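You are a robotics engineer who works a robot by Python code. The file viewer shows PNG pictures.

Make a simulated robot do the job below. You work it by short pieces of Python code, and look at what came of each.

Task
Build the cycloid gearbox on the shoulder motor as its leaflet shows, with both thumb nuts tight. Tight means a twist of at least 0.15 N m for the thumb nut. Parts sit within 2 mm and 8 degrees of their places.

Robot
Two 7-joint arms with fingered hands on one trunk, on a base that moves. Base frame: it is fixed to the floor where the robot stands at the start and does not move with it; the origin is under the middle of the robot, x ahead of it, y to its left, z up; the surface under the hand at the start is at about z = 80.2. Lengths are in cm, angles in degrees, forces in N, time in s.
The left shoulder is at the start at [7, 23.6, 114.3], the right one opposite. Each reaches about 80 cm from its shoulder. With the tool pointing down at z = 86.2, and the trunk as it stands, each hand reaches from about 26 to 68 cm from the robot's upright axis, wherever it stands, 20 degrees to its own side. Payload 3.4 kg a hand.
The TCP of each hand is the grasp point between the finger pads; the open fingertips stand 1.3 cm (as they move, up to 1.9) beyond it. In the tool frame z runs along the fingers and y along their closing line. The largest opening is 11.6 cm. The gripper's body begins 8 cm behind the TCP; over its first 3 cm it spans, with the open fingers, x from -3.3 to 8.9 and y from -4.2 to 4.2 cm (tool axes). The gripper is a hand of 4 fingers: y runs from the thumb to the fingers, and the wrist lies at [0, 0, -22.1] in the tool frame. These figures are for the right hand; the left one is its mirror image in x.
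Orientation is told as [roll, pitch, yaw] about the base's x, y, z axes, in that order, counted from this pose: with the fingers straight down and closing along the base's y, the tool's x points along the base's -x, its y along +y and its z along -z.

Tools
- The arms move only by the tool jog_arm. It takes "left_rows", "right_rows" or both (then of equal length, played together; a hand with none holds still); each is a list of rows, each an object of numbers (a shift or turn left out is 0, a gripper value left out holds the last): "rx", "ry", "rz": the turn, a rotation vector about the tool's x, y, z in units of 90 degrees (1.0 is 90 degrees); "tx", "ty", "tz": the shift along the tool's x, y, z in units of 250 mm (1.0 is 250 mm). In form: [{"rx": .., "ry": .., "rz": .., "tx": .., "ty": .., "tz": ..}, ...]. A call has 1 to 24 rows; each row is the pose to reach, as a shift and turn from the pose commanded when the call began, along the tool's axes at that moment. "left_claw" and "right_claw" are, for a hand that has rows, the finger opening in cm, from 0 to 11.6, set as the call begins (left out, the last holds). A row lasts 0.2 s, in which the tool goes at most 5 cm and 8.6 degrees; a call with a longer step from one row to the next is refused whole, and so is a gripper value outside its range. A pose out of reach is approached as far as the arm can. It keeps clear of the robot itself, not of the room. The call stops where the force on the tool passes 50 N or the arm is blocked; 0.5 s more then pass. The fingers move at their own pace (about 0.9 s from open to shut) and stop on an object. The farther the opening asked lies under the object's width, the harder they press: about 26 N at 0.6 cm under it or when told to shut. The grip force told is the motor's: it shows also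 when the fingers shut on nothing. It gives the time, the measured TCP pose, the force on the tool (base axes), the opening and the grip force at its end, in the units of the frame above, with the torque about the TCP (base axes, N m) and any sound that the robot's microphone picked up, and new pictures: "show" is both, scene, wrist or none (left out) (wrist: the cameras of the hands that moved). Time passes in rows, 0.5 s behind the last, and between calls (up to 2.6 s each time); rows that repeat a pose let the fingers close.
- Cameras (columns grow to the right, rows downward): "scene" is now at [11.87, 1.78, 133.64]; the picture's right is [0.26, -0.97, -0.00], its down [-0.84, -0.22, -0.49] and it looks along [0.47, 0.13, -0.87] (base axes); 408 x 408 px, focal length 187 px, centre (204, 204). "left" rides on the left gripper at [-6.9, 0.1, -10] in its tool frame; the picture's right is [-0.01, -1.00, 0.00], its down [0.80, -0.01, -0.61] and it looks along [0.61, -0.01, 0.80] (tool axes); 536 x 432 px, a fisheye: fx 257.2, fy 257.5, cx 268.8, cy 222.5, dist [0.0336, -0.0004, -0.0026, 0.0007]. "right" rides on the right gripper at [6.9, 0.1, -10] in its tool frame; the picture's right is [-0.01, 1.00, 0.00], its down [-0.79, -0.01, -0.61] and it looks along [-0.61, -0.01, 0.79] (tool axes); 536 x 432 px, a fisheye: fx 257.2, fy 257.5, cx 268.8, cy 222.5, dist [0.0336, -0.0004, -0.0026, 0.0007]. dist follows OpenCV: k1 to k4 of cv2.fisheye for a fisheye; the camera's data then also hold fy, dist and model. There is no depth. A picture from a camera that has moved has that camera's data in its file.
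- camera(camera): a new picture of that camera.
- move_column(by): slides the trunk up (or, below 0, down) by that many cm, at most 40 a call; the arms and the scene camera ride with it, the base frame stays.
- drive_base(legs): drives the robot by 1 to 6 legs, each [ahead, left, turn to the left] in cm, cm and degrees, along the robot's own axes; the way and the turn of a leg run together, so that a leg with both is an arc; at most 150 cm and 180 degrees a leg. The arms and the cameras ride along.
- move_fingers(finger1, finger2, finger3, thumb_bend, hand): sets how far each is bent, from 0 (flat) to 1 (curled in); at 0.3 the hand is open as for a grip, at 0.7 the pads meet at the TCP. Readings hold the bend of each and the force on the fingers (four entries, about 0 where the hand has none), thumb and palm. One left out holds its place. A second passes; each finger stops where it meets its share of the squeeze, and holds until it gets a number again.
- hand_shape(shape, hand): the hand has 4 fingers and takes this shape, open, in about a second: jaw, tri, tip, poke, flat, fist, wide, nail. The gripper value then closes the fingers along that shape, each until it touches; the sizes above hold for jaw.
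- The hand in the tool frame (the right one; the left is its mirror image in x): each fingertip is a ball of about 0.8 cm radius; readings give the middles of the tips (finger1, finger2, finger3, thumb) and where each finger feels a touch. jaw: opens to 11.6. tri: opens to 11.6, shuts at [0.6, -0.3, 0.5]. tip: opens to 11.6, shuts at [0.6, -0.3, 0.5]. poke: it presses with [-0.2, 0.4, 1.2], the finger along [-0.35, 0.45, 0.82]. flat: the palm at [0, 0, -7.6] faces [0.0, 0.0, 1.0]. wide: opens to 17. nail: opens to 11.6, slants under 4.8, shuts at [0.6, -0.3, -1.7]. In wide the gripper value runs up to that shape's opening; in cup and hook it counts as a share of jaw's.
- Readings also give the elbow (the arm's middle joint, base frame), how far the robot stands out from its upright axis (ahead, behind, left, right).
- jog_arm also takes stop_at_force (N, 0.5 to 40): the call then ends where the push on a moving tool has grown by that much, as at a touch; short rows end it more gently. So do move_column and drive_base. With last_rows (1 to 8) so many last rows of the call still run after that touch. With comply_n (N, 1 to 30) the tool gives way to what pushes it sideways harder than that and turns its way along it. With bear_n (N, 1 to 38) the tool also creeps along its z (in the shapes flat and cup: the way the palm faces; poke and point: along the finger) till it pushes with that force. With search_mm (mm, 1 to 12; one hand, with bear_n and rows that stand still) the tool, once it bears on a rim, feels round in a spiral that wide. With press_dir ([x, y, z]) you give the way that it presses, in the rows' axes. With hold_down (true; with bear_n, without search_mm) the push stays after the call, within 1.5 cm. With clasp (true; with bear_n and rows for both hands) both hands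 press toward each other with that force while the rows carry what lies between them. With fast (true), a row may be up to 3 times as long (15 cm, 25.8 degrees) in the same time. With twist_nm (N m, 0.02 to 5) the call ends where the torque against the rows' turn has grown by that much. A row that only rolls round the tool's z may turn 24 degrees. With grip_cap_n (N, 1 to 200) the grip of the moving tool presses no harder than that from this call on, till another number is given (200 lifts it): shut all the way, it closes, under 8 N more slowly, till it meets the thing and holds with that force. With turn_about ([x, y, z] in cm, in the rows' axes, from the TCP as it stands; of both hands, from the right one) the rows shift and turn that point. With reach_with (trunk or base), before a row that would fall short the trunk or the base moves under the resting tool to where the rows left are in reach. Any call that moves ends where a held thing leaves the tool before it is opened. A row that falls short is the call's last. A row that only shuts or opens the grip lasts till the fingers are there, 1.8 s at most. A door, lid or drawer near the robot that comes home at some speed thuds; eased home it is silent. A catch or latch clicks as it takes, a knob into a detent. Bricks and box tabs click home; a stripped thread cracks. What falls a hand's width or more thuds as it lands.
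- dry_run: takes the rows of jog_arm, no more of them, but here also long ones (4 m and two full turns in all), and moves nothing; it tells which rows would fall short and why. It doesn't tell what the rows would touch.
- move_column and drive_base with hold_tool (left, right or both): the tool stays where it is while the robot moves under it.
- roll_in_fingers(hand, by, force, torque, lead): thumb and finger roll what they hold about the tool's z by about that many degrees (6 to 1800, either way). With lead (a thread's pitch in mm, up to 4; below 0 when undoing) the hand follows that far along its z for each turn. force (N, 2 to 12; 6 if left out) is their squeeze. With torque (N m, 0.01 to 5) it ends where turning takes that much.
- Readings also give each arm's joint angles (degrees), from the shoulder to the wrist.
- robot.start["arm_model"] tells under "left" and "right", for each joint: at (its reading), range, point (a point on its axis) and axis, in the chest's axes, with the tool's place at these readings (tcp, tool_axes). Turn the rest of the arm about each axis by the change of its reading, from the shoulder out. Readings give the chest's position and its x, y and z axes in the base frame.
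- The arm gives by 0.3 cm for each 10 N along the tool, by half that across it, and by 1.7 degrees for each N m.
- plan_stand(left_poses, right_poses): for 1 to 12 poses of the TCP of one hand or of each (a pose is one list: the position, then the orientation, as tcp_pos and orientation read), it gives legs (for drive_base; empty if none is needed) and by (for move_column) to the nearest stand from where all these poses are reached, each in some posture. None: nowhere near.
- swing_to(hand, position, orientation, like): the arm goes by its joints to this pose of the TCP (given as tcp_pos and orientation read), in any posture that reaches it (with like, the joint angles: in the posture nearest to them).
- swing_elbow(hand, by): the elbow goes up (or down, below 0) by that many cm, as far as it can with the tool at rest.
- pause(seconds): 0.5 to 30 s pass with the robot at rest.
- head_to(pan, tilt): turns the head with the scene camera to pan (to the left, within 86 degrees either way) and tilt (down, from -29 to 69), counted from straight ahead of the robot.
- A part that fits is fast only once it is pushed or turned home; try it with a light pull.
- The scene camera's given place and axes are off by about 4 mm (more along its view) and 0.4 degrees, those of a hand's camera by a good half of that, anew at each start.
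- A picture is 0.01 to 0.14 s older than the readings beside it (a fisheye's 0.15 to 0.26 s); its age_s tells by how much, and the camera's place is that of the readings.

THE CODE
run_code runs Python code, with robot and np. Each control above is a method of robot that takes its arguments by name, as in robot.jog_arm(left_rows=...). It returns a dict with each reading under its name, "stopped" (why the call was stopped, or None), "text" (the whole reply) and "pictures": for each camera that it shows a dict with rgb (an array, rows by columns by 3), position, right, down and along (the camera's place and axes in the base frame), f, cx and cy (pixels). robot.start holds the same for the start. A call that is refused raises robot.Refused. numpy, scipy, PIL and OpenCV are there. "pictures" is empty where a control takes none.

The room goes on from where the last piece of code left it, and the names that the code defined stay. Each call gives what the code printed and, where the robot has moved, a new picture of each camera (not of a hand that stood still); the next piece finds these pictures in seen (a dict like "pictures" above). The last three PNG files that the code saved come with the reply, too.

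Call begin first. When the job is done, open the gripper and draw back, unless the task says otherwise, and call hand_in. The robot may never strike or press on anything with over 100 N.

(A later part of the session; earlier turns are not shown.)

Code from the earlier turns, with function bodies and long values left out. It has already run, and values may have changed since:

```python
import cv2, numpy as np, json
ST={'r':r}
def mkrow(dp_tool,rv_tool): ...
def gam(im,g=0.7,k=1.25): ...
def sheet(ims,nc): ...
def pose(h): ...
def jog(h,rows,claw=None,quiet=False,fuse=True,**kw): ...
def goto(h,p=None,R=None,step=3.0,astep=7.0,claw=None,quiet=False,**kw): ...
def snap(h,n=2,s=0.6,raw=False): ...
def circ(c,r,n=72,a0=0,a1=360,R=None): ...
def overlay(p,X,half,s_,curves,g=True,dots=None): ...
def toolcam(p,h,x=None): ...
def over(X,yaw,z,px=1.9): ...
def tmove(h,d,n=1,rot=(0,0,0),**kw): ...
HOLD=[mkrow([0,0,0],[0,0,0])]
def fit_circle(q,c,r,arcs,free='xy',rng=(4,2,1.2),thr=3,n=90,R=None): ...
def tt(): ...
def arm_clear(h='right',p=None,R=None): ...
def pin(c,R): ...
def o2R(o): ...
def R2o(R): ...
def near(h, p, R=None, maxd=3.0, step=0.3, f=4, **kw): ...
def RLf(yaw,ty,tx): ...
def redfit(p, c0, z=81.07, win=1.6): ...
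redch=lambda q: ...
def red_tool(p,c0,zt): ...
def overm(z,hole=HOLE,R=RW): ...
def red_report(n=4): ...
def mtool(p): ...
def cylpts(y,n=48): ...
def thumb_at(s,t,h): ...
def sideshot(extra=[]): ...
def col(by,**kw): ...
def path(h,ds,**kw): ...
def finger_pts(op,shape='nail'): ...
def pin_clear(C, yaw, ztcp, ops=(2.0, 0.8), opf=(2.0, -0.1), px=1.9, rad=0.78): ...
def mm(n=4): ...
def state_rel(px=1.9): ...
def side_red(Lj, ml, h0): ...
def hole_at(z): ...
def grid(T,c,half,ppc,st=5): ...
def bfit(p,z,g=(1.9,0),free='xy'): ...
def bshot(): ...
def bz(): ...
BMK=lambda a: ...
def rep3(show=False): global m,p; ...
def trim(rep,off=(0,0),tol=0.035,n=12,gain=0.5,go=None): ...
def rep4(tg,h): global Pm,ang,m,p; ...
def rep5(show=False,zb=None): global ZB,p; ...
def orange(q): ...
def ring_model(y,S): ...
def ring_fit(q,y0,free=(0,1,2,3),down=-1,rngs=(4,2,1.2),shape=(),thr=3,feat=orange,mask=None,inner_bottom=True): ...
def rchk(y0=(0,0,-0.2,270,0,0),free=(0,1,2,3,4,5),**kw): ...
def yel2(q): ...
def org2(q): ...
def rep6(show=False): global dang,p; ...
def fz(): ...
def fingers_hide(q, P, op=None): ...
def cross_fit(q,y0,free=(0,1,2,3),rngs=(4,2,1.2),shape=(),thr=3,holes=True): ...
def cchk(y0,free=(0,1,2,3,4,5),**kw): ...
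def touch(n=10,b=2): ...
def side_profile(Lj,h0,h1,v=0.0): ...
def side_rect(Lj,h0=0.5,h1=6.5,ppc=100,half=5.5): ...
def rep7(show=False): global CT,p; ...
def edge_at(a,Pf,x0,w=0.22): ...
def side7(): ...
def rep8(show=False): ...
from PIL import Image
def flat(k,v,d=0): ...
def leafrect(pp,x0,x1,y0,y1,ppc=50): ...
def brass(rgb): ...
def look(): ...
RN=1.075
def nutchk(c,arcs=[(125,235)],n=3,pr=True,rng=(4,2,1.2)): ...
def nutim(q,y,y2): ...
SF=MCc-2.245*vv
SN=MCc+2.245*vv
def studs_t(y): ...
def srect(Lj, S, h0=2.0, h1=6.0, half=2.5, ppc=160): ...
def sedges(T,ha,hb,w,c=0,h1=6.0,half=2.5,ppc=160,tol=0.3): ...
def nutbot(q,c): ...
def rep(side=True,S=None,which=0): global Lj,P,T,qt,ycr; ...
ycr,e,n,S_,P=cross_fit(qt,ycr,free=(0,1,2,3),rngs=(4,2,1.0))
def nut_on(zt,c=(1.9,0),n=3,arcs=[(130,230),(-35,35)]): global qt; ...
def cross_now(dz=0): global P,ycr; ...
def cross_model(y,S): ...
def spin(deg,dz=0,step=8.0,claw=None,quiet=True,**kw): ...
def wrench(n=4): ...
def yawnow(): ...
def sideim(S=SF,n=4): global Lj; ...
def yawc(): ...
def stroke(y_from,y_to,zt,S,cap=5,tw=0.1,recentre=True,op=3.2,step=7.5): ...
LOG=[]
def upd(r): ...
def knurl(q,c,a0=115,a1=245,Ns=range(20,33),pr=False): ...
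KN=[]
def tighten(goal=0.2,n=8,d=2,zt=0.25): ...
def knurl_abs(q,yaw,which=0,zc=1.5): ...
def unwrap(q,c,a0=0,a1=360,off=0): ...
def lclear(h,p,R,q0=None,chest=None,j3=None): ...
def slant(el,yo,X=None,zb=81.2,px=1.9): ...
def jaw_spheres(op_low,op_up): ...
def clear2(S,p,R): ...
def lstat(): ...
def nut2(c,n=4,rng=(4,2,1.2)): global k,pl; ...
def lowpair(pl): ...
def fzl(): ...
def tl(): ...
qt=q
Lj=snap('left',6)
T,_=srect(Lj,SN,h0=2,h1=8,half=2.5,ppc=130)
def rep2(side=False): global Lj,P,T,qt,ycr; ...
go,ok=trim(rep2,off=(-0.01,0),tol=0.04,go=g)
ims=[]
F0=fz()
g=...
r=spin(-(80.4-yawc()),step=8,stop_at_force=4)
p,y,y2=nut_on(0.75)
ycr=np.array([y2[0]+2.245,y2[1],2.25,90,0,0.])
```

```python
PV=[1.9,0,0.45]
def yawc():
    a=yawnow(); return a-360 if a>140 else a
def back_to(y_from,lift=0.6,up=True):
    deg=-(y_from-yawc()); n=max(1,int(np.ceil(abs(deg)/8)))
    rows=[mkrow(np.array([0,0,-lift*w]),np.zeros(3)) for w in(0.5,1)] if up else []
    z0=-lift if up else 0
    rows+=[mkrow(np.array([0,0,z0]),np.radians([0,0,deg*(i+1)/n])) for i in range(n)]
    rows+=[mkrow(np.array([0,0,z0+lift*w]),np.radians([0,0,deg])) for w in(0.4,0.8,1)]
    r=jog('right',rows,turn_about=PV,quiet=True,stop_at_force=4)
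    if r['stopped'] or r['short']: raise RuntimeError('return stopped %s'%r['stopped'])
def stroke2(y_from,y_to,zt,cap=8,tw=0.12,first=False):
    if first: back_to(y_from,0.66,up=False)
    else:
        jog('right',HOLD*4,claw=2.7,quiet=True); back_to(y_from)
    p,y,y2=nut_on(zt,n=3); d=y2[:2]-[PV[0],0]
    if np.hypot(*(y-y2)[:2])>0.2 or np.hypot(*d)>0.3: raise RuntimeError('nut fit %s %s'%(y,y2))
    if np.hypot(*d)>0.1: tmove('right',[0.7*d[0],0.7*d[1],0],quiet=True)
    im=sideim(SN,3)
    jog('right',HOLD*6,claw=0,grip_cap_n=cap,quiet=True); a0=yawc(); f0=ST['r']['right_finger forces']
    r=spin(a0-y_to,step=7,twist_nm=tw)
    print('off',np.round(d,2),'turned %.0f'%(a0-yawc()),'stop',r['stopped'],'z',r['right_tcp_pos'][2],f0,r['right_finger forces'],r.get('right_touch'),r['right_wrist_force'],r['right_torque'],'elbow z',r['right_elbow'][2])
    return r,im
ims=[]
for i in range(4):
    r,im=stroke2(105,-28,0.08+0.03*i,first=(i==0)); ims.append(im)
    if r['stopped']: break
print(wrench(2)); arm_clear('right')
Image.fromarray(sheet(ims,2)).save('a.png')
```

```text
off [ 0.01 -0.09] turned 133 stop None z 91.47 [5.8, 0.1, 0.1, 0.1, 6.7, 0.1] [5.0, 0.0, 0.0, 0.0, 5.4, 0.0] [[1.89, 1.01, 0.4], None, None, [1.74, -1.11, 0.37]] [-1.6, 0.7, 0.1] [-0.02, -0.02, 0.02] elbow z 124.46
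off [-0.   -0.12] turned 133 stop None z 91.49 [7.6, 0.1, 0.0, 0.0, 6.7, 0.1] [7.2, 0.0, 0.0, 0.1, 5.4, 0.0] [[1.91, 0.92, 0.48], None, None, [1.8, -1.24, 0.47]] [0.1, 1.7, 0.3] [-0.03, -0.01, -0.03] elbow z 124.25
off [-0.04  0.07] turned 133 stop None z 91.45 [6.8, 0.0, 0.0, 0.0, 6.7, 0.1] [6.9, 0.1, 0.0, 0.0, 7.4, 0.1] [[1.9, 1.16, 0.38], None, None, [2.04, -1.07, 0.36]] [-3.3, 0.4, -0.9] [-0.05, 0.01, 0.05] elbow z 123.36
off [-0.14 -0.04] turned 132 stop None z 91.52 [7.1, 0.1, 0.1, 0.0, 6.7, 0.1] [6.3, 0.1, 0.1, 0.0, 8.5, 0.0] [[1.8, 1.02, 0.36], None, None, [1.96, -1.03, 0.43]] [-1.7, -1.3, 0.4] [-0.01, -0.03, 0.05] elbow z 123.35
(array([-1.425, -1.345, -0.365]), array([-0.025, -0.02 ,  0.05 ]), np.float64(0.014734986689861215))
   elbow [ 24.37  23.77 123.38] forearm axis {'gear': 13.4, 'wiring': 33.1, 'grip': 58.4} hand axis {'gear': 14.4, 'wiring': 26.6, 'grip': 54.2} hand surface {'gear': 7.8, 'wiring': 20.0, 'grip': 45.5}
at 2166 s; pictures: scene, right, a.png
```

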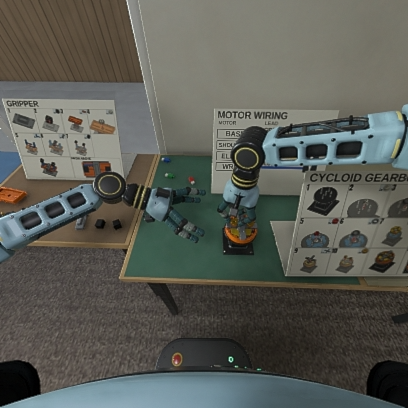

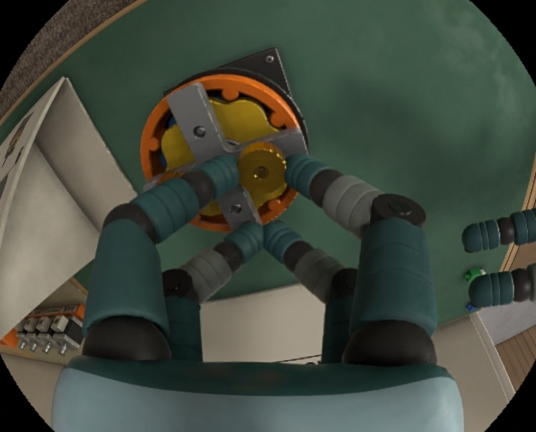

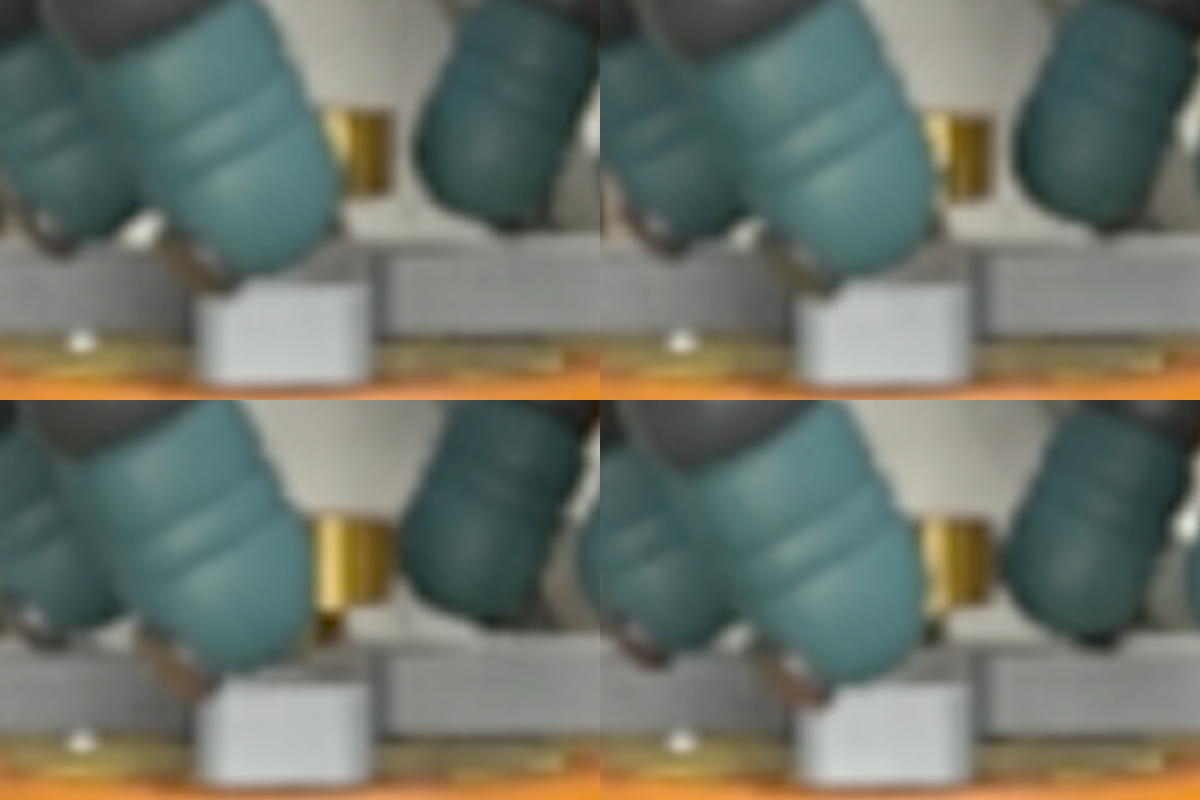

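```python
ims=[]
for i in range(5):
    r,im=stroke2(105,-28,min(0.25,0.17+0.03*i),cap=10); ims.append(im)
    if r['stopped']: break
print(wrench(4)); arm_clear('right')
Image.fromarray(sheet(ims,3)).save('a.png')
```

```text
off [ 0.03 -0.21] turned 133 stop None z 91.53 [9.0, 0.0, 0.0, 0.0, 9.0, 0.1] [7.7, 0.0, 0.1, 0.0, 11.6, 0.0] [[1.99, 1.16, 0.41], None, None, [2.0, -1.1, 0.5]] [0.7, -5.7, 0.8] [-0.01, 0.02, 0.11] elbow z 123.57
off [-0.01  0.2 ] turned 133 stop None z 91.57 [8.9, 0.1, 0.0, 0.0, 8.8, 0.0] [7.5, 0.0, 0.1, 0.0, 11.1, 0.0] [[1.98, 1.04, 0.39], None, None, [2.06, -1.11, 0.43]] [0.7, -4.1, 2.5] [-0.04, 0.05, 0.08] elbow z 123.06
off [-0.01  0.09] turned 133 stop None z 91.49 [8.3, 0.1, 0.0, 0.0, 9.3, 0.0] [7.5, 0.1, 0.0, 0.1, 11.8, 0.1] [[1.84, 1.19, 0.4], None, None, [2.02, -1.05, 0.38]] [-3.1, -2.8, 0.7] [0.03, -0.01, 0.13] elbow z 122.6
off [-0.06  0.1 ] turned 133 stop None z 91.51 [7.9, 0.0, 0.1, 0.0, 8.8, 0.0] [8.4, 0.0, 0.0, 0.0, 9.5, 0.0] [[1.9, 1.02, 0.4], None, None, [1.8, -1.04, 0.4]] [0.8, -1.6, -0.2] [-0.02, 0.01, 0.06] elbow z 122.39
off [ 0.13 -0.08] turned 133 stop None z 91.54 [4.2, 0.0, 0.0, 0.0, 4.5, 0.0] [7.1, 0.0, 0.0, 0.1, 8.9, 0.0] [[1.92, 1.12, 0.39], None, None, [1.92, -1.05, 0.43]] [-1.0, -1.2, 0.6] [-0.01, 0.01, 0.08] elbow z 121.94
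(array([-1.002, -1.315, -0.117]), array([-0.028, -0.022,  0.055]), np.float64(0.02401695593602098))
   elbow [ 24.43  23.18 121.94] forearm axis {'gear': 13.0, 'wiring': 33.3, 'grip': 58.5} hand axis {'gear': 14.4, 'wiring': 26.7, 'grip': 54.4} hand surface {'gear': 7.7, 'wiring': 20.1, 'grip': 45.7}
at 2243 s; pictures: scene, a.png
```

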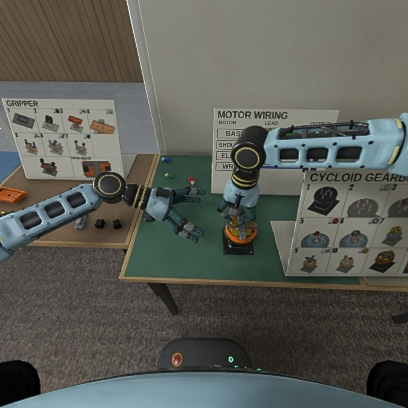

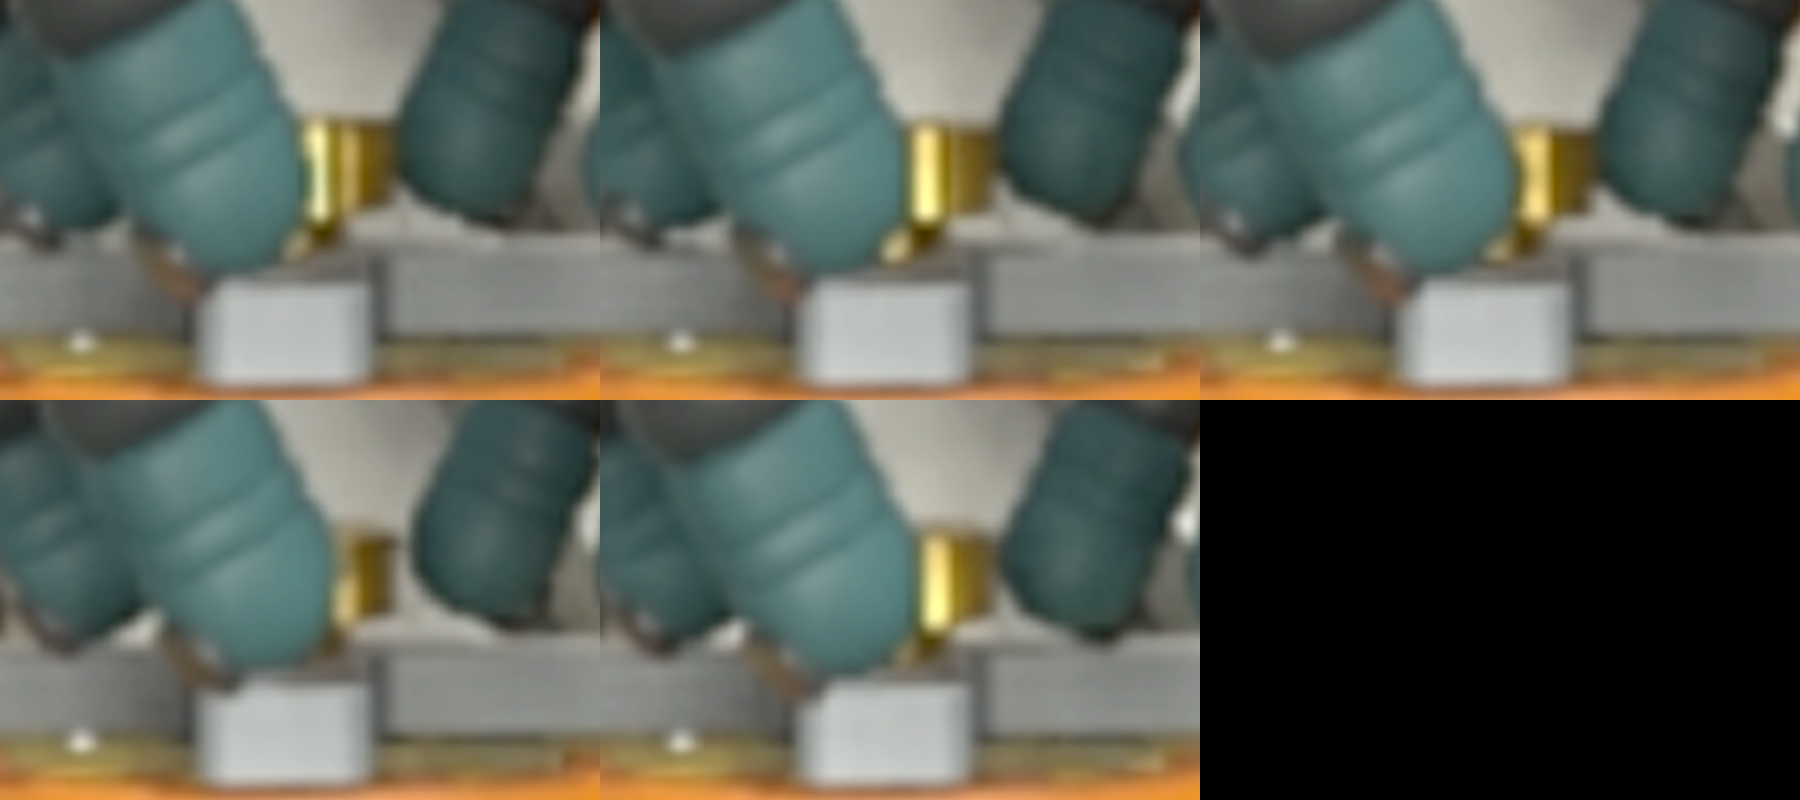

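```python
ims=[]
for i in range(4):
    r,im=stroke2(105,-28,0.28,cap=10); ims.append(im)
    if r['stopped']: break
print(wrench(4)); arm_clear('right')
Image.fromarray(sheet(ims,2)).save('a.png')
```

```text
off [0.   0.04] turned 133 stop None z 91.37 [9.1, 0.0, 0.0, 0.0, 9.6, 0.1] [8.6, 0.1, 0.1, 0.1, 11.5, 0.1] [[1.74, 1.18, 0.39], None, None, [1.9, -0.89, 0.37]] [-1.6, -2.9, 0.7] [0.0, -0.01, 0.06] elbow z 121.94
off [-0.05 -0.06] turned 132 stop None z 91.61 [7.6, 0.0, 0.0, 0.1, 8.3, 0.0] [8.7, 0.0, 0.0, 0.0, 10.0, 0.0] [[1.79, 1.07, 0.49], None, None, [1.89, -1.0, 0.37]] [-2.1, -0.5, -0.8] [-0.02, 0.0, 0.13] elbow z 121.71
t=2283.0 stop=stopped in row 6 (right hand): the torque grew by the amount asked; the commanded pose is now the measured one pos=[41.04, 49.63, 91.54] ori=[0.1, -0.2, 69.0] F=[-0.3, -0.2, -0.9] T=[-0.03, 0.01, 0.11] w=1.05 gf=9.5
    right_touch : [[1.78, 1.09, 0.39], None, None, [1.97, -0.97, 0.42]]
    stops so far : 1, the hardest at 51 N
    stopped in row 6 (right hand) : the torque grew by the amount asked; the commanded pose is now the measured one
off [0.04 0.01] turned 36 stop stopped in row 6 (right hand): the torque grew by the amount asked; the commanded pose is now the measured one z 91.54 [9.6, 0.1, 0.0, 0.0, 9.8, 0.0] [9.5, 0.1, 0.0, 0.0, 9.6, 0.1] [[1.78, 1.09, 0.39], None, None, [1.97, -0.97, 0.42]] [-0.3, -0.2, -0.9] [-0.03, 0.01, 0.11] elbow z 119.7
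(array([-0.652, -0.005,  0.158]), array([-0.003, -0.005,  0.053]), np.float64(0.06402853437726577))
   elbow [ 25.46  23.92 119.7 ] forearm axis {'gear': 13.6, 'wiring': 34.5, 'grip': 57.6} hand axis {'gear': 16.9, 'wiring': 28.0, 'grip': 53.2} hand surface {'gear': 8.3, 'wiring': 19.1, 'grip': 46.8}
at 2285 s; pictures: scene, right, a.png
```

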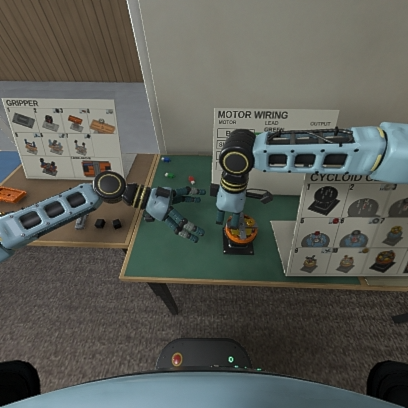

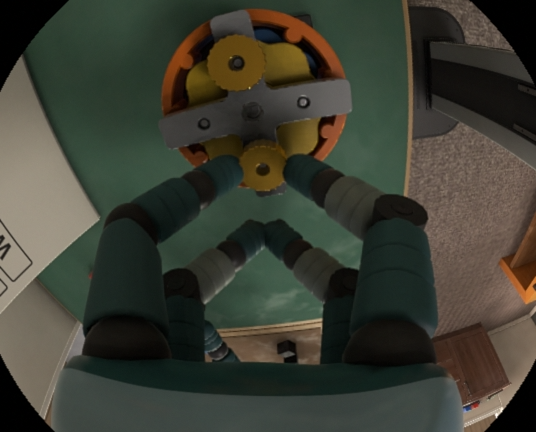

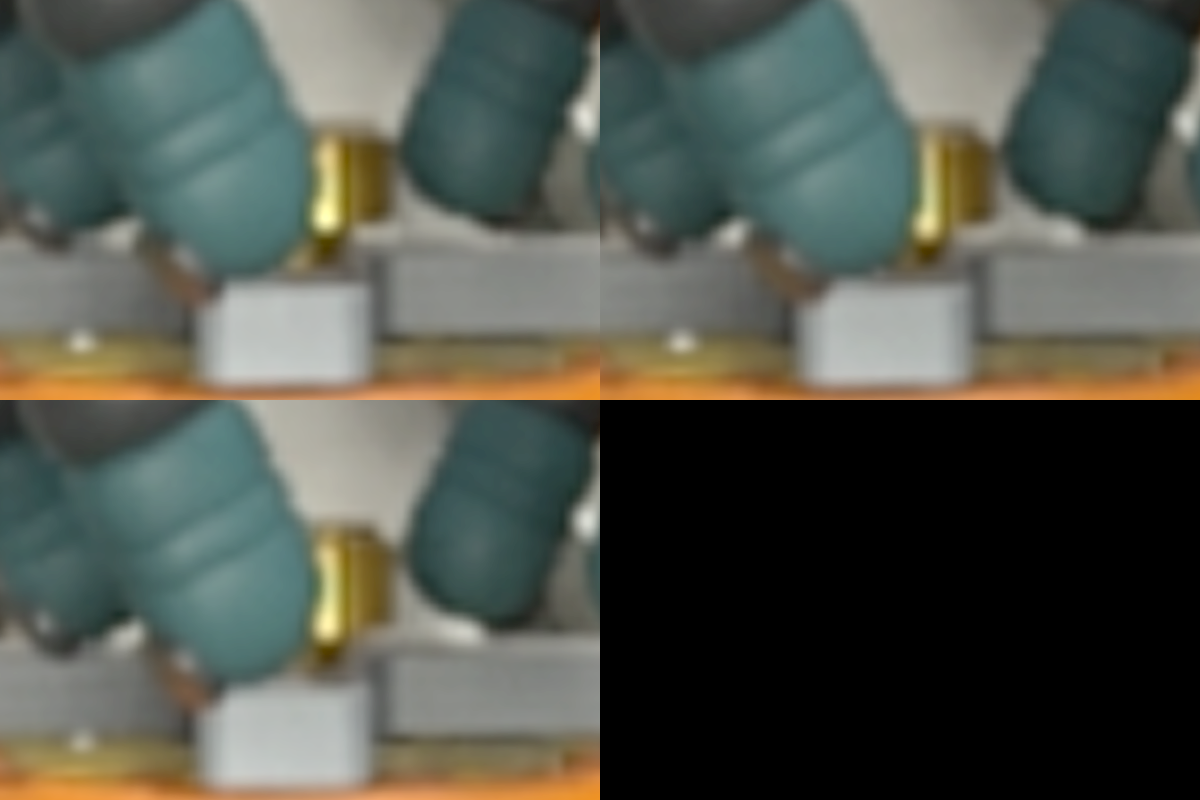

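```python
def tighten(which,goal=0.21,n=10,d=3,zc=1.6):
    out=[]
    for i in range(n):
        r=spin(d,step=1.5); F,M,tq=wrench(4); p=snap('right',3); q_=toolcam(p,'right')
        try: y,c,ph,am=knurl_abs(q_,yawc(),which,zc); ks='knurl vs cross %.1f (amp %.0f) nut %s'%((ph-y[3])%15,am,c[:2]); KN.append((yawc(),tq,q_,c,y))
        except Exception as e: ks='fit failed'
        print('yaw %.1f'%yawc(),'twist %.3f'%tq,ks,'F',F,ST['r']['right_finger forces'],ST['r'].get('right_touch')); out.append(tq)
        if tq>goal or r['stopped'] or 'right_touch' not in ST['r'] or np.hypot(F[0],F[1])>5.5: break
    return out
KN=[]
r=jog('right',HOLD*6,claw=0,grip_cap_n=22,quiet=True); tt(); print(wrench(3))
tighten(1,n=10)
Image.fromarray(np.vstack([unwrap(k_[2],k_[3],-90,270,off=k_[4][3]+90) for k_ in KN])).save('a.png')
```

```text
2286.9 [21.2, 0.0, 0.0, 0.0, 21.6, 0.0] [[1.8, 1.09, 0.39], None, None, [1.9, -1.0, 0.46]] 1.05
(array([ 0.057, -0.147, -0.013]), array([0.017, 0.007, 0.087]), np.float64(0.08466361262842911))
yaw 66.3 twist 0.094 knurl vs cross 11.5 (amp 47) nut [2.081 0.017] F [0.195 2.252 0.838] [20.1, 0.0, 0.1, 0.0, 21.1, 0.1] [[2.01, 1.06, 0.36], None, None, [1.88, -1.0, 0.43]]
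yaw 63.2 twist 0.032 knurl vs cross 12.3 (amp 16) nut [1.994 0.035] F [1.282 3.66  0.025] [19.7, 0.0, 0.0, 0.1, 20.3, 0.0] [[1.99, 1.17, 0.34], None, None, [1.99, -1.01, 0.46]]
yaw 60.1 twist 0.074 knurl vs cross 8.4 (amp 48) nut [1.735 0.107] F [ 2.07   3.977 -0.073] [19.2, 0.0, 0.0, 0.1, 20.6, 0.0] [[2.06, 1.03, 0.31], None, None, [1.93, -1.03, 0.45]]
yaw 57.3 twist 0.117 knurl vs cross 4.3 (amp 22) nut [1.649 0.19 ] F [ 2.163  3.778 -0.098] [18.8, 0.1, 0.1, 0.0, 20.5, 0.0] [[2.01, 1.12, 0.35], None, None, [1.99, -1.06, 0.37]]
yaw 54.0 twist 0.108 knurl vs cross 7.2 (amp 65) nut [ 1.723 -0.095] F [2.23  5.375 0.1  ] [19.6, 0.0, 0.0, 0.0, 20.4, 0.0] [[1.9, 1.01, 0.29], None, None, [2.09, -1.0, 0.43]]
at 2307 s; pictures: scene, right, a.png
```

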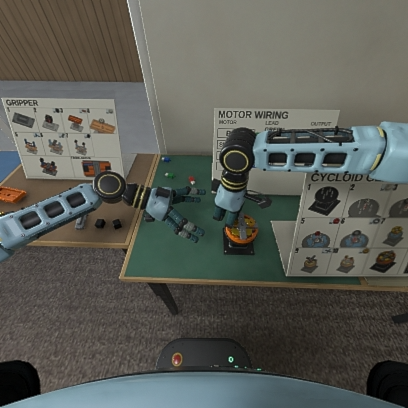

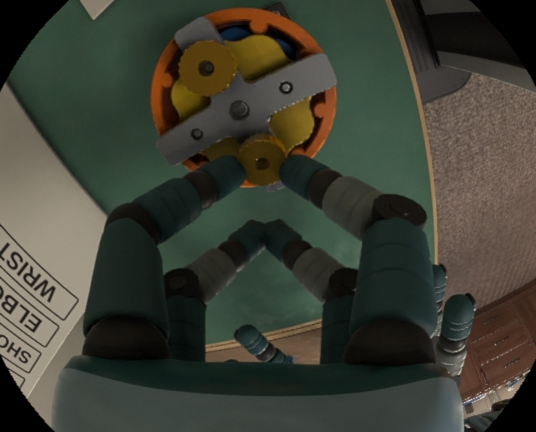

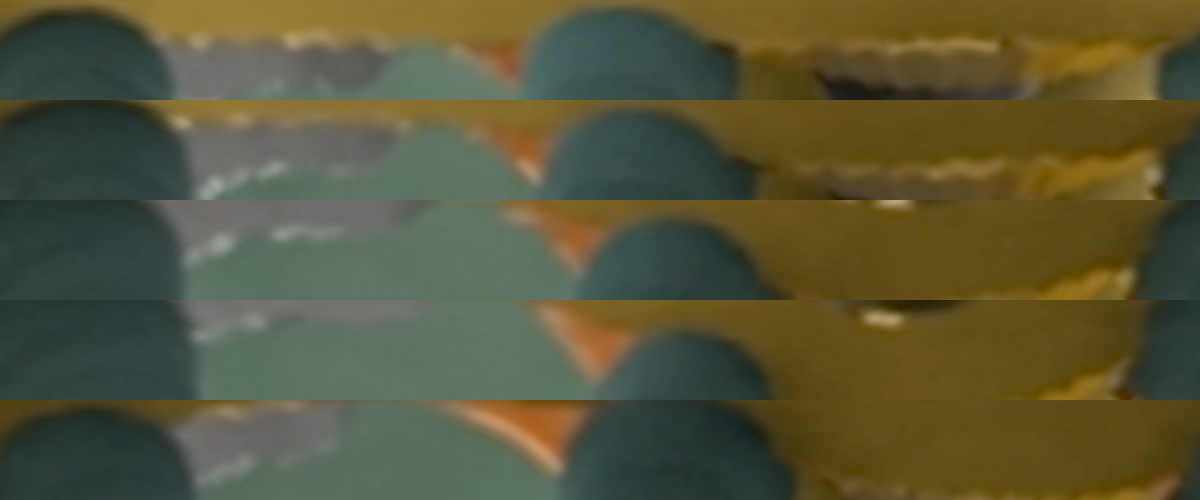

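```python
jog('right',HOLD*5,claw=2.8,quiet=True)
def locate(which,zc=1.6,n=3):
    global qt,ycr,P
    p=snap('right',n); qt=toolcam(p,'right'); a=yawc()+9.6; sg=1 if which==0 else -1; best=None
    for dx in(-0.25,0,0.25):
        for dy in(-0.15,0.15):
            y0=np.array([1.9+dx-sg*2.245*np.sin(np.radians(a)),dy+sg*2.245*np.cos(np.radians(a)),zc,a,0,0.])
            y,e,m,S_,P_=cross_fit(qt,y0,free=(0,1,2,3),rngs=(4,2,1.0)); sc=m/(e+0.2)
            if best is None or sc>best[0]: best=(sc,y,P_,e,m)
    _,ycr,P,e,m=best; st=studs_t(ycr)[which]; c=st-[0,0,1.25]
    hh=fit_circle(qt,c,0.28,[(0,360)],free='xy',rng=(1.5,1.0))[0]
    z=knurl(qt,c,a0=130,a1=230,Ns=[24])[24]; ph=(np.degrees(np.angle(z))/24-ycr[3])%15
    return st,hh[:2],ph,abs(z),e
o=locate(1); print(o)
d=o[0][:2]-[1.9,0]; assert np.hypot(*d)<0.45
for i in range(4):
    if np.hypot(*d)<0.06: break
    tmove('right',[0.8*d[0],0.8*d[1],0],quiet=True); o=locate(1); print(o); d=o[0][:2]-[1.9,0]; assert np.hypot(*d)<0.45
Image.fromarray(overlay(qt,ycr[:3],100,5,[P,circ(o[0]-[0,0,1.25],RN)])).save('b.png')
Image.fromarray(sideim(SN)).save('a.png')
```

```text
(array([2.293, 0.007, 1.427]), array([ 2.288, -0.024]), np.float64(7.352153200117002), np.float64(18.019610575398502), np.float64(0.26808349208668425))
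(array([ 1.763, -0.04 ,  1.488]), array([ 1.748, -0.045]), np.float64(13.831655870170081), np.float64(24.29232422837017), np.float64(0.2806765063878288))
(array([1.859, 0.034, 1.53 ]), array([1.831, 0.018]), np.float64(0.018408565312860503), np.float64(28.765015202368893), np.float64(0.24289256327738298))
at 2313 s; pictures: scene, right, b.png, a.png
```

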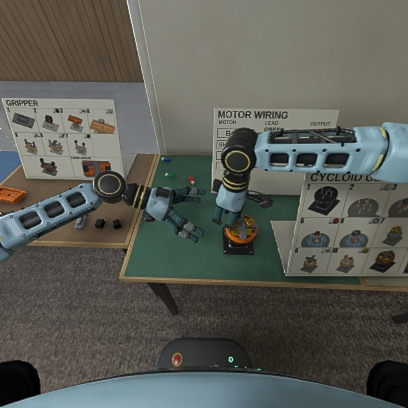

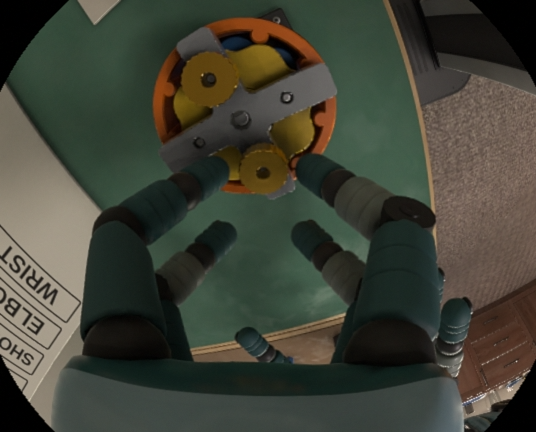

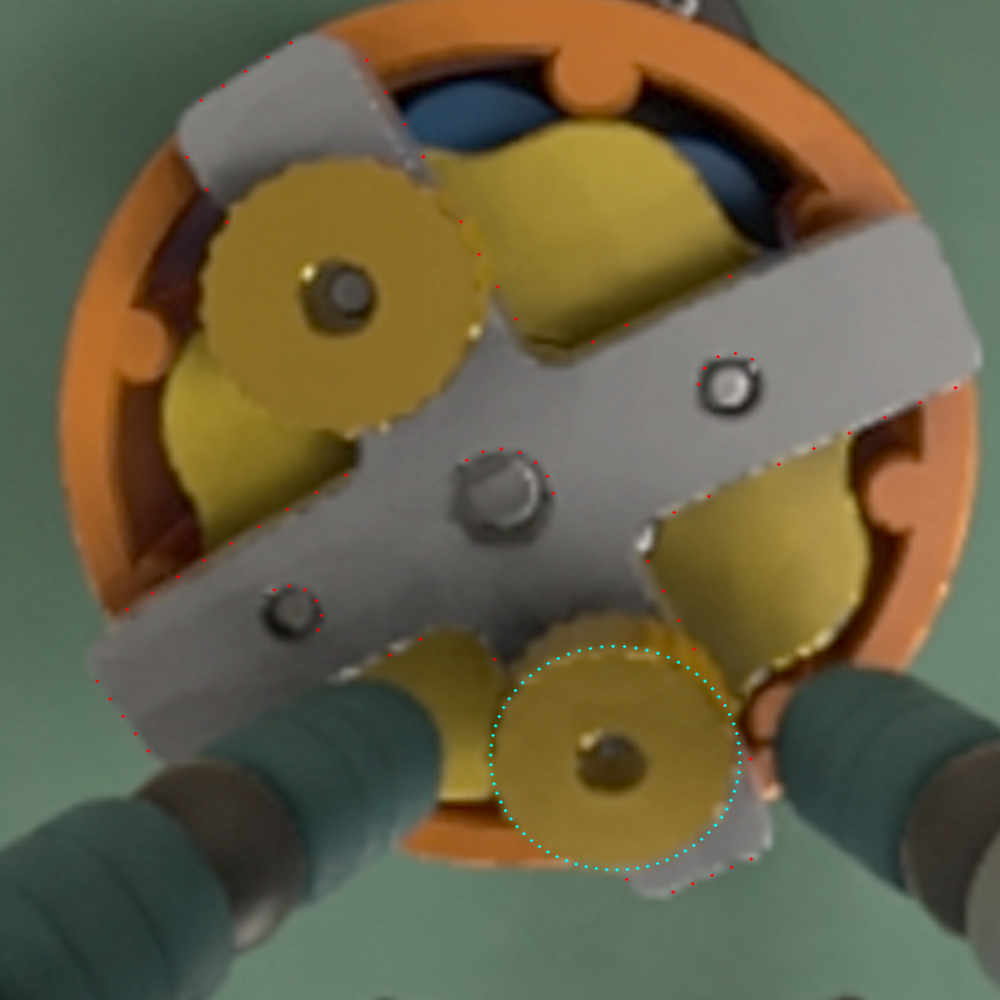

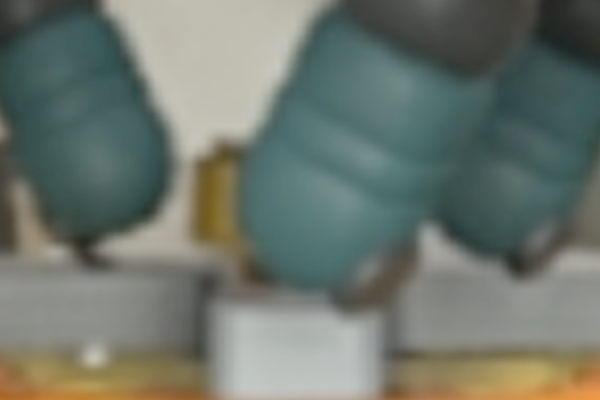

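```python
def tighten(which,goal=0.21,n=10,d=3,zc=1.53):
    out=[]
    for i in range(n):
        r=spin(d,step=1.5); F,M,tq=wrench(4); r0=ST['r']; o=locate(which,zc)
        print('yaw %.1f'%yawc(),'twist %.3f'%tq,'Mz %.3f'%M[2],'knurl %.1f (%.0f)'%(o[2],o[3]),'nut',o[0][:2],'F',F,r0['right_finger forces'],r0.get('right_touch')); out.append(tq)
        if tq>goal or r['stopped'] or 'right_touch' not in ST['r'] or np.hypot(F[0],F[1])>6 or abs(o[0][0]-1.9)>0.28: break
    return out
r=jog('right',HOLD*10,claw=0,grip_cap_n=26,quiet=True); tt(); print(wrench(3)); print(locate(1,1.53))
tighten(1,n=11)
```

```text
2315.3 [24.4, 0.1, 0.1, 0.0, 25.2, 0.1] [[1.85, 1.16, 0.39], None, None, [1.82, -1.05, 0.36]] 1.24
(array([ 0.84 , -0.207, -0.223]), array([ 0.05 ,  0.013, -0.093]), np.float64(-0.10852078473678078))
(array([1.857, 0.006, 1.407]), array([1.829, 0.005]), np.float64(0.9060171278525075), np.float64(13.407719672813366), np.float64(0.1973991237974802))
yaw 51.1 twist -0.009 Mz 0.035 knurl 0.0 (41) nut [ 1.856 -0.009] F [ 1.363 -2.008 -0.135] [23.2, 0.1, 0.0, 0.0, 25.6, 0.1] [[1.9, 1.1, 0.35], None, None, [1.85, -1.06, 0.26]]
yaw 48.2 twist 0.063 Mz 0.027 knurl 1.8 (26) nut [1.836 0.001] F [-0.412  2.33  -0.562] [24.1, 0.0, 0.0, 0.1, 22.2, 0.1] [[1.91, 1.08, 0.42], None, None, [1.78, -1.03, 0.28]]
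yaw 45.3 twist 0.101 Mz 0.045 knurl 1.7 (33) nut [1.829 0.   ] F [-1.507  2.69  -0.065] [24.9, 0.0, 0.1, 0.0, 21.9, 0.0] [[1.88, 1.15, 0.41], None, None, [1.79, -1.11, 0.35]]
yaw 42.2 twist 0.106 Mz 0.060 knurl 2.6 (22) nut [1.827 0.013] F [-1.13   2.25  -1.415] [24.6, 0.0, 0.0, 0.0, 22.5, 0.1] [[1.91, 1.09, 0.43], None, None, [1.78, -1.15, 0.33]]
yaw 39.4 twist 0.122 Mz 0.095 knurl 2.8 (1) nut [ 1.829 -0.004] F [-0.343  1.525 -1.735] [24.0, 0.1, 0.0, 0.0, 22.8, 0.1] [[1.91, 1.14, 0.46], None, None, [1.86, -1.15, 0.42]]
yaw 36.1 twist 0.131 Mz 0.082 knurl 7.6 (41) nut [ 1.844 -0.013] F [-2.52   1.33  -0.068] [24.8, 0.0, 0.0, 0.0, 22.3, 0.1] [[1.73, 1.11, 0.51], None, None, [1.8, -1.06, 0.41]]
yaw 33.3 twist 0.124 Mz 0.073 knurl 5.5 (17) nut [ 1.813 -0.043] F [-1.603  2.17  -0.73 ] [25.5, 0.0, 0.0, 0.0, 22.9, 0.1] [[1.76, 1.12, 0.31], None, None, [1.78, -1.11, 0.45]]
yaw 30.4 twist 0.135 Mz 0.068 knurl 0.3 (27) nut [ 1.805 -0.06 ] F [-2.177  2.847 -0.893] [26.0, 0.1, 0.0, 0.0, 22.5, 0.0] [[1.76, 1.06, 0.32], None, None, [1.74, -1.09, 0.36]]
yaw 27.1 twist 0.157 Mz 0.103 knurl 0.6 (49) nut [1.848 0.018] F [-0.347  3.035 -0.682] [25.7, 0.0, 0.0, 0.0, 22.9, 0.0] [[1.82, 1.08, 0.39], None, None, [1.8, -1.08, 0.52]]
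yaw 24.3 twist 0.152 Mz 0.098 knurl 14.1 (13) nut [1.839 0.008] F [ 0.075  3.163 -0.872] [25.6, 0.0, 0.0, 0.1, 22.9, 0.1] [[1.76, 1.08, 0.41], None, None, [1.89, -1.11, 0.43]]
yaw 21.1 twist 0.155 Mz 0.103 knurl 8.0 (12) nut [ 1.846 -0.001] F [-0.318  2.817 -0.785] [25.9, 0.0, 0.0, 0.0, 23.0, 0.0] [[1.76, 1.09, 0.37], None, None, [1.85, -1.05, 0.44]]
at 2357 s; pictures: scene, right
```

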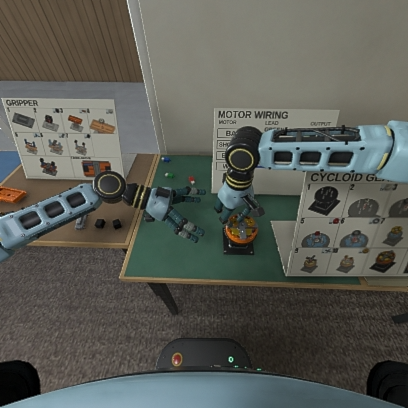

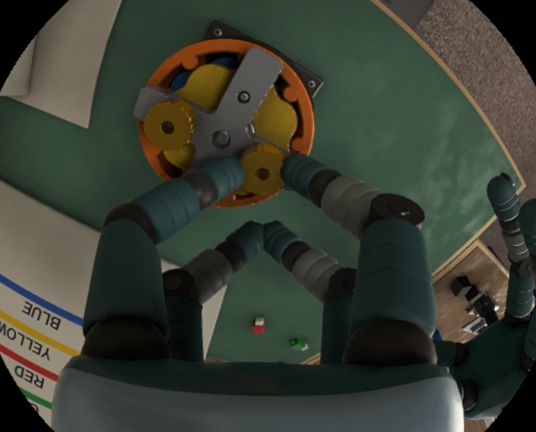

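```python
def tighten(which,goal=0.21,n=10,d=3,zc=1.53,ymin=-28):
    out=[]
    for i in range(n):
        if yawc()-d<ymin: break
        r=spin(d,step=1.5); F,M,tq=wrench(4); r0=ST['r']; o=locate(which,zc,4); KN.append((yawc(),tq,qt,np.r_[o[1],o[0][2]-1.25],ycr.copy()))
        print('yaw %.1f'%yawc(),'twist %.3f'%tq,'Mz %.3f'%M[2],'knurl %.1f (%.0f)'%(o[2],o[3]),'nut',o[0][:2],'F',F,r0['right_finger forces'],r0.get('right_touch')); out.append(tq)
        if tq>goal or r['stopped'] or 'right_touch' not in ST['r'] or np.hypot(F[0],F[1])>6 or abs(o[0][0]-1.9)>0.28: break
    return out
KN=[]
tighten(1,goal=0.22,n=11,d=4)
Image.fromarray(np.vstack([unwrap(k_[2],k_[3],-90,270) for k_ in KN])).save('a.png')
```

```text
yaw 17.2 twist 0.163 Mz 0.097 knurl 5.4 (28) nut [1.851 0.018] F [-0.7    3.417 -0.74 ] [26.2, 0.1, 0.1, 0.1, 22.7, 0.0] [[1.86, 1.09, 0.37], None, None, [1.78, -1.05, 0.36]]
yaw 13.6 twist 0.164 Mz 0.130 knurl 12.8 (48) nut [ 1.871 -0.005] F [-0.787  1.647 -2.218] [24.9, 0.0, 0.1, 0.0, 22.9, 0.0] [[1.78, 1.07, 0.38], None, None, [1.82, -1.1, 0.39]]
yaw 9.2 twist 0.172 Mz 0.107 knurl 3.6 (70) nut [1.87  0.039] F [-0.035  3.452 -1.24 ] [25.8, 0.0, 0.0, 0.0, 22.5, 0.0] [[1.83, 1.06, 0.45], None, None, [1.75, -1.12, 0.46]]
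yaw 5.4 twist 0.191 Mz 0.135 knurl 4.7 (99) nut [1.86  0.005] F [-0.31   2.96  -1.382] [25.7, 0.0, 0.0, 0.0, 22.5, 0.0] [[1.87, 1.08, 0.45], None, None, [1.79, -1.08, 0.4]]
yaw 1.2 twist 0.173 Mz 0.140 knurl 2.8 (69) nut [ 1.876 -0.023] F [-0.655  1.742 -0.71 ] [25.2, 0.0, 0.0, 0.0, 23.5, 0.2] [[1.83, 1.07, 0.32], None, None, [1.95, -1.1, 0.44]]
yaw -2.6 twist 0.213 Mz 0.167 knurl 10.9 (84) nut [ 1.896 -0.011] F [-1.37   2.45  -0.993] [25.8, 0.0, 0.1, 0.0, 23.6, 0.0] [[1.74, 1.13, 0.41], None, None, [1.89, -1.15, 0.39]]
yaw -6.7 twist 0.194 Mz 0.135 knurl 2.5 (43) nut [ 1.909 -0.007] F [-1.623  3.312 -1.042] [26.1, 0.1, 0.0, 0.1, 22.8, 0.0] [[1.86, 1.08, 0.36], None, None, [1.91, -1.11, 0.38]]
yaw -10.7 twist 0.191 Mz 0.163 knurl 4.1 (83) nut [ 1.899 -0.014] F [-0.927  1.705 -1.035] [25.7, 0.1, 0.0, 0.0, 23.9, 0.1] [[1.85, 1.08, 0.42], None, None, [1.91, -1.17, 0.36]]
yaw -14.7 twist 0.191 Mz 0.115 knurl 9.6 (58) nut [1.895 0.007] F [-0.198  4.195  0.093] [26.5, 0.0, 0.1, 0.0, 22.7, 0.0] [[1.85, 1.09, 0.42], None, None, [1.9, -1.07, 0.4]]
yaw -18.6 twist 0.221 Mz 0.138 knurl 11.4 (51) nut [1.925 0.007] F [-0.65   4.85  -0.065] [27.5, 0.0, 0.0, 0.0, 22.9, 0.0] [[1.79, 1.12, 0.3], None, None, [1.9, -1.14, 0.36]]
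at 2395 s; pictures: scene, right, a.png
```

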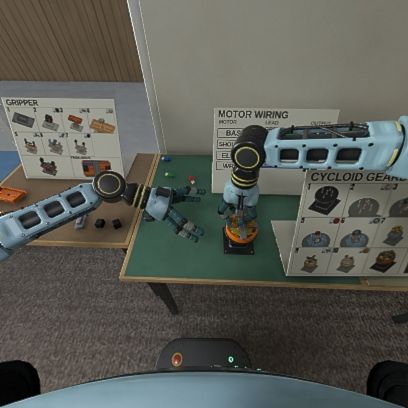

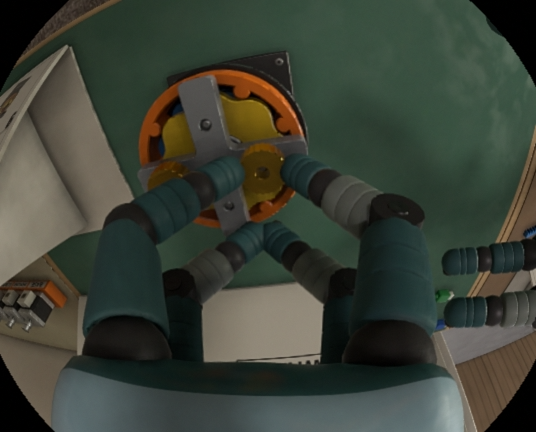

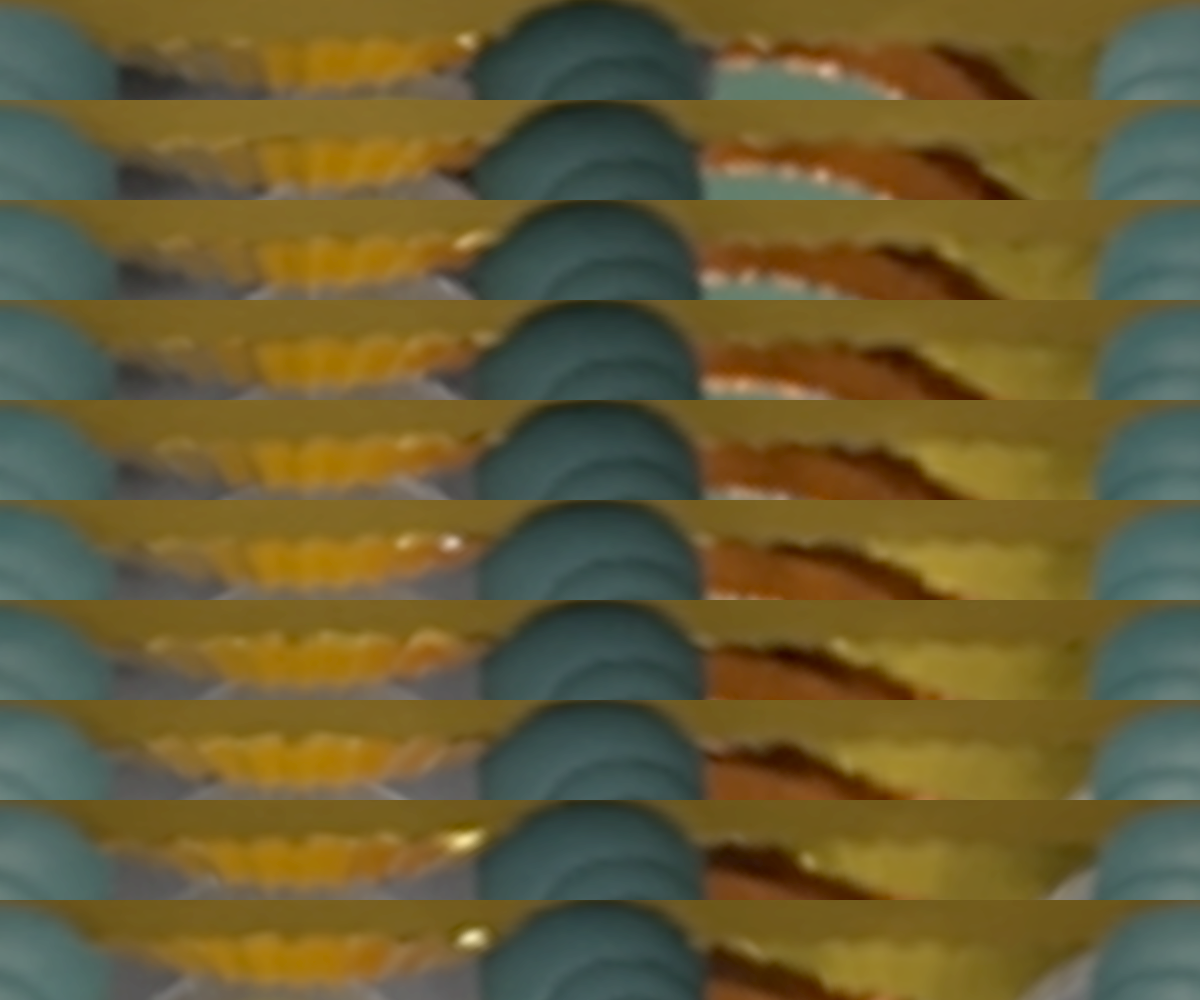

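```python
KN=KN[-2:]
tighten(1,goal=0.235,n=3,d=4,ymin=-32)
print('final nut 2',wrench(10))
jog('right',HOLD*6,claw=2.6,quiet=True); print(ST['r']['right_finger forces'],wrench(6))
col(2.2); jog('right',HOLD*2,claw=3.2,quiet=True)
Image.fromarray(np.vstack([unwrap(k_[2],k_[3],-90,270) for k_ in KN])).save('a.png')
arm_clear('right'); print(ST['r']['chest position'],ST['r']['right_tcp_pos'],LOG)
```

```text
yaw -22.5 twist 0.240 Mz 0.188 knurl 0.0 (48) nut [ 1.907 -0.008] F [-0.627  3.275 -0.047] [27.5, 0.0, 0.1, 0.0, 24.3, 0.0] [[1.75, 1.11, 0.38], None, None, [1.93, -1.04, 0.37]]
final nut 2 (array([-0.484,  3.368, -0.079]), array([ 0.003, -0.057,  0.198]), np.float64(0.25348001956927263))
[0.0, 0.1, 0.0, 0.0, 0.0, 0.1] (array([-0.005,  0.058, -0.083]), array([ 0.002,  0.007, -0.007]), np.float64(-0.00568198458175751))
   elbow [ 24.48  22.77 123.49] forearm axis {'gear': 14.5, 'wiring': 34.3, 'grip': 59.2} hand axis {'gear': 14.4, 'wiring': 27.8, 'grip': 55.0} hand surface {'gear': 7.5, 'wiring': 21.3, 'grip': 46.2}
[-1.04, 62.19, 116.48] [42.1, 46.97, 93.73] []
at 2412 s; pictures: scene, right, left, a.png
```

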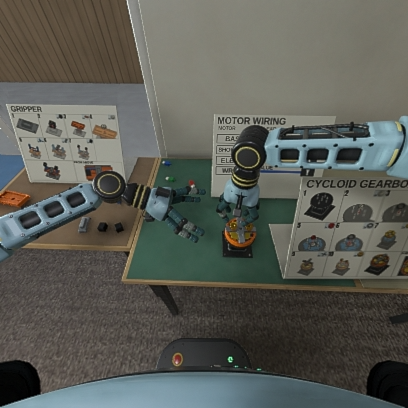

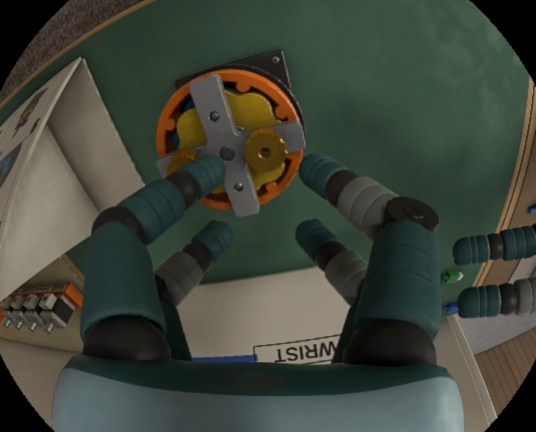

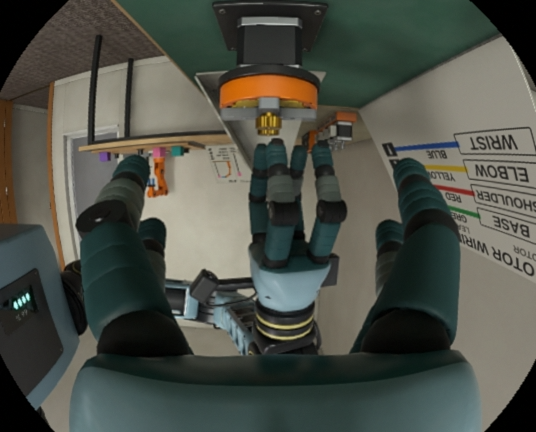

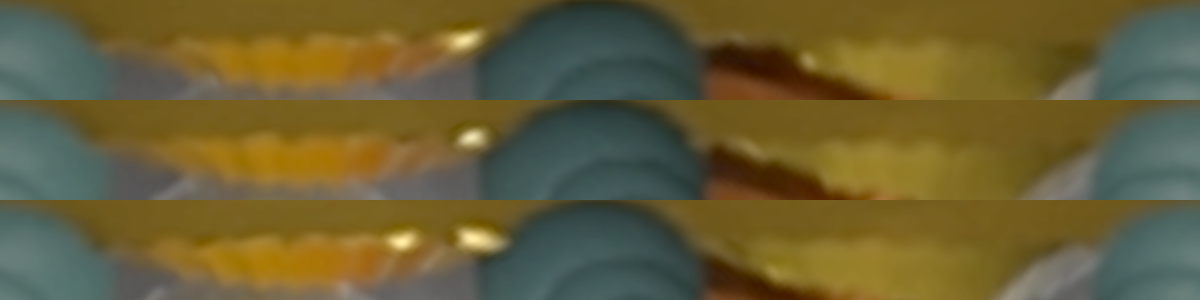

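```python
z_=pose('right')[0][2]
goto('right',over(SF,-40,z_),[0,0,-40],step=0.8,astep=4,quiet=True,claw=2.8,stop_at_force=4); arm_clear('right')
def centre(which,zc,tol=0.06):
    o=locate(which,zc); print(o)
    for i in range(5):
        d=o[0][:2]-[1.88,0]; assert np.hypot(*d)<0.5
        if np.hypot(*d)<tol: break
        tmove('right',[0.7*d[0],0.7*d[1],0],quiet=True); o=locate(which,zc); print(o)
    return o
o=centre(0,3.75,0.1); assert abs(o[0][2]-3.75)<0.3
r=col(-(o[0][2]-1.58),stop_at_force=3); assert not r['stopped']
o=centre(0,1.58); print(fz(),ST['r']['right_finger forces'],ST['r']['right_tcp_pos']); arm_clear('right')
Image.fromarray(overlay(qt,ycr[:3],100,5,[P,circ(o[0]-[0,0,1.25],RN)])).save('b.png')
```

```text
elbow [ 21.73  19.27 122.97] forearm axis {'gear': 12.6, 'wiring': 34.5, 'grip': 63.0} hand axis {'gear': 9.5, 'wiring': 28.0, 'grip': 59.1} hand surface {'gear': 2.1, 'wiring': 20.4, 'grip': 50.9}
(array([1.997, 0.038, 3.582]), array([1.978, 0.051]), np.float64(12.653588644459884), np.float64(54.092535108090225), np.float64(0.19190819241545296))
(array([1.983, 0.013, 3.618]), array([1.969, 0.026]), np.float64(12.142598853311), np.float64(66.19204448603456), np.float64(0.2090855998356481))
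(array([1.906, 0.04 , 3.662]), array([1.887, 0.053]), np.float64(11.683166167183185), np.float64(59.17445512701214), np.float64(0.16365477383753457))
(array([ 1.893, -0.014,  1.593]), array([1.882, 0.014]), np.float64(11.013699643190545), np.float64(55.32972853851154), np.float64(0.19006268249419886))
[-0.34  0.24  0.21] [0.0, 0.0, 0.0, 0.0, 0.0, 0.0] [41.0, 42.18, 91.64]
   elbow [ 21.69  19.74 121.36] forearm axis {'gear': 11.1, 'wiring': 33.6, 'grip': 62.3} hand axis {'gear': 9.6, 'wiring': 27.0, 'grip': 58.5} hand surface {'gear': 2.9, 'wiring': 19.4, 'grip': 50.3}
at 2421 s; pictures: scene, right, left, b.png
```

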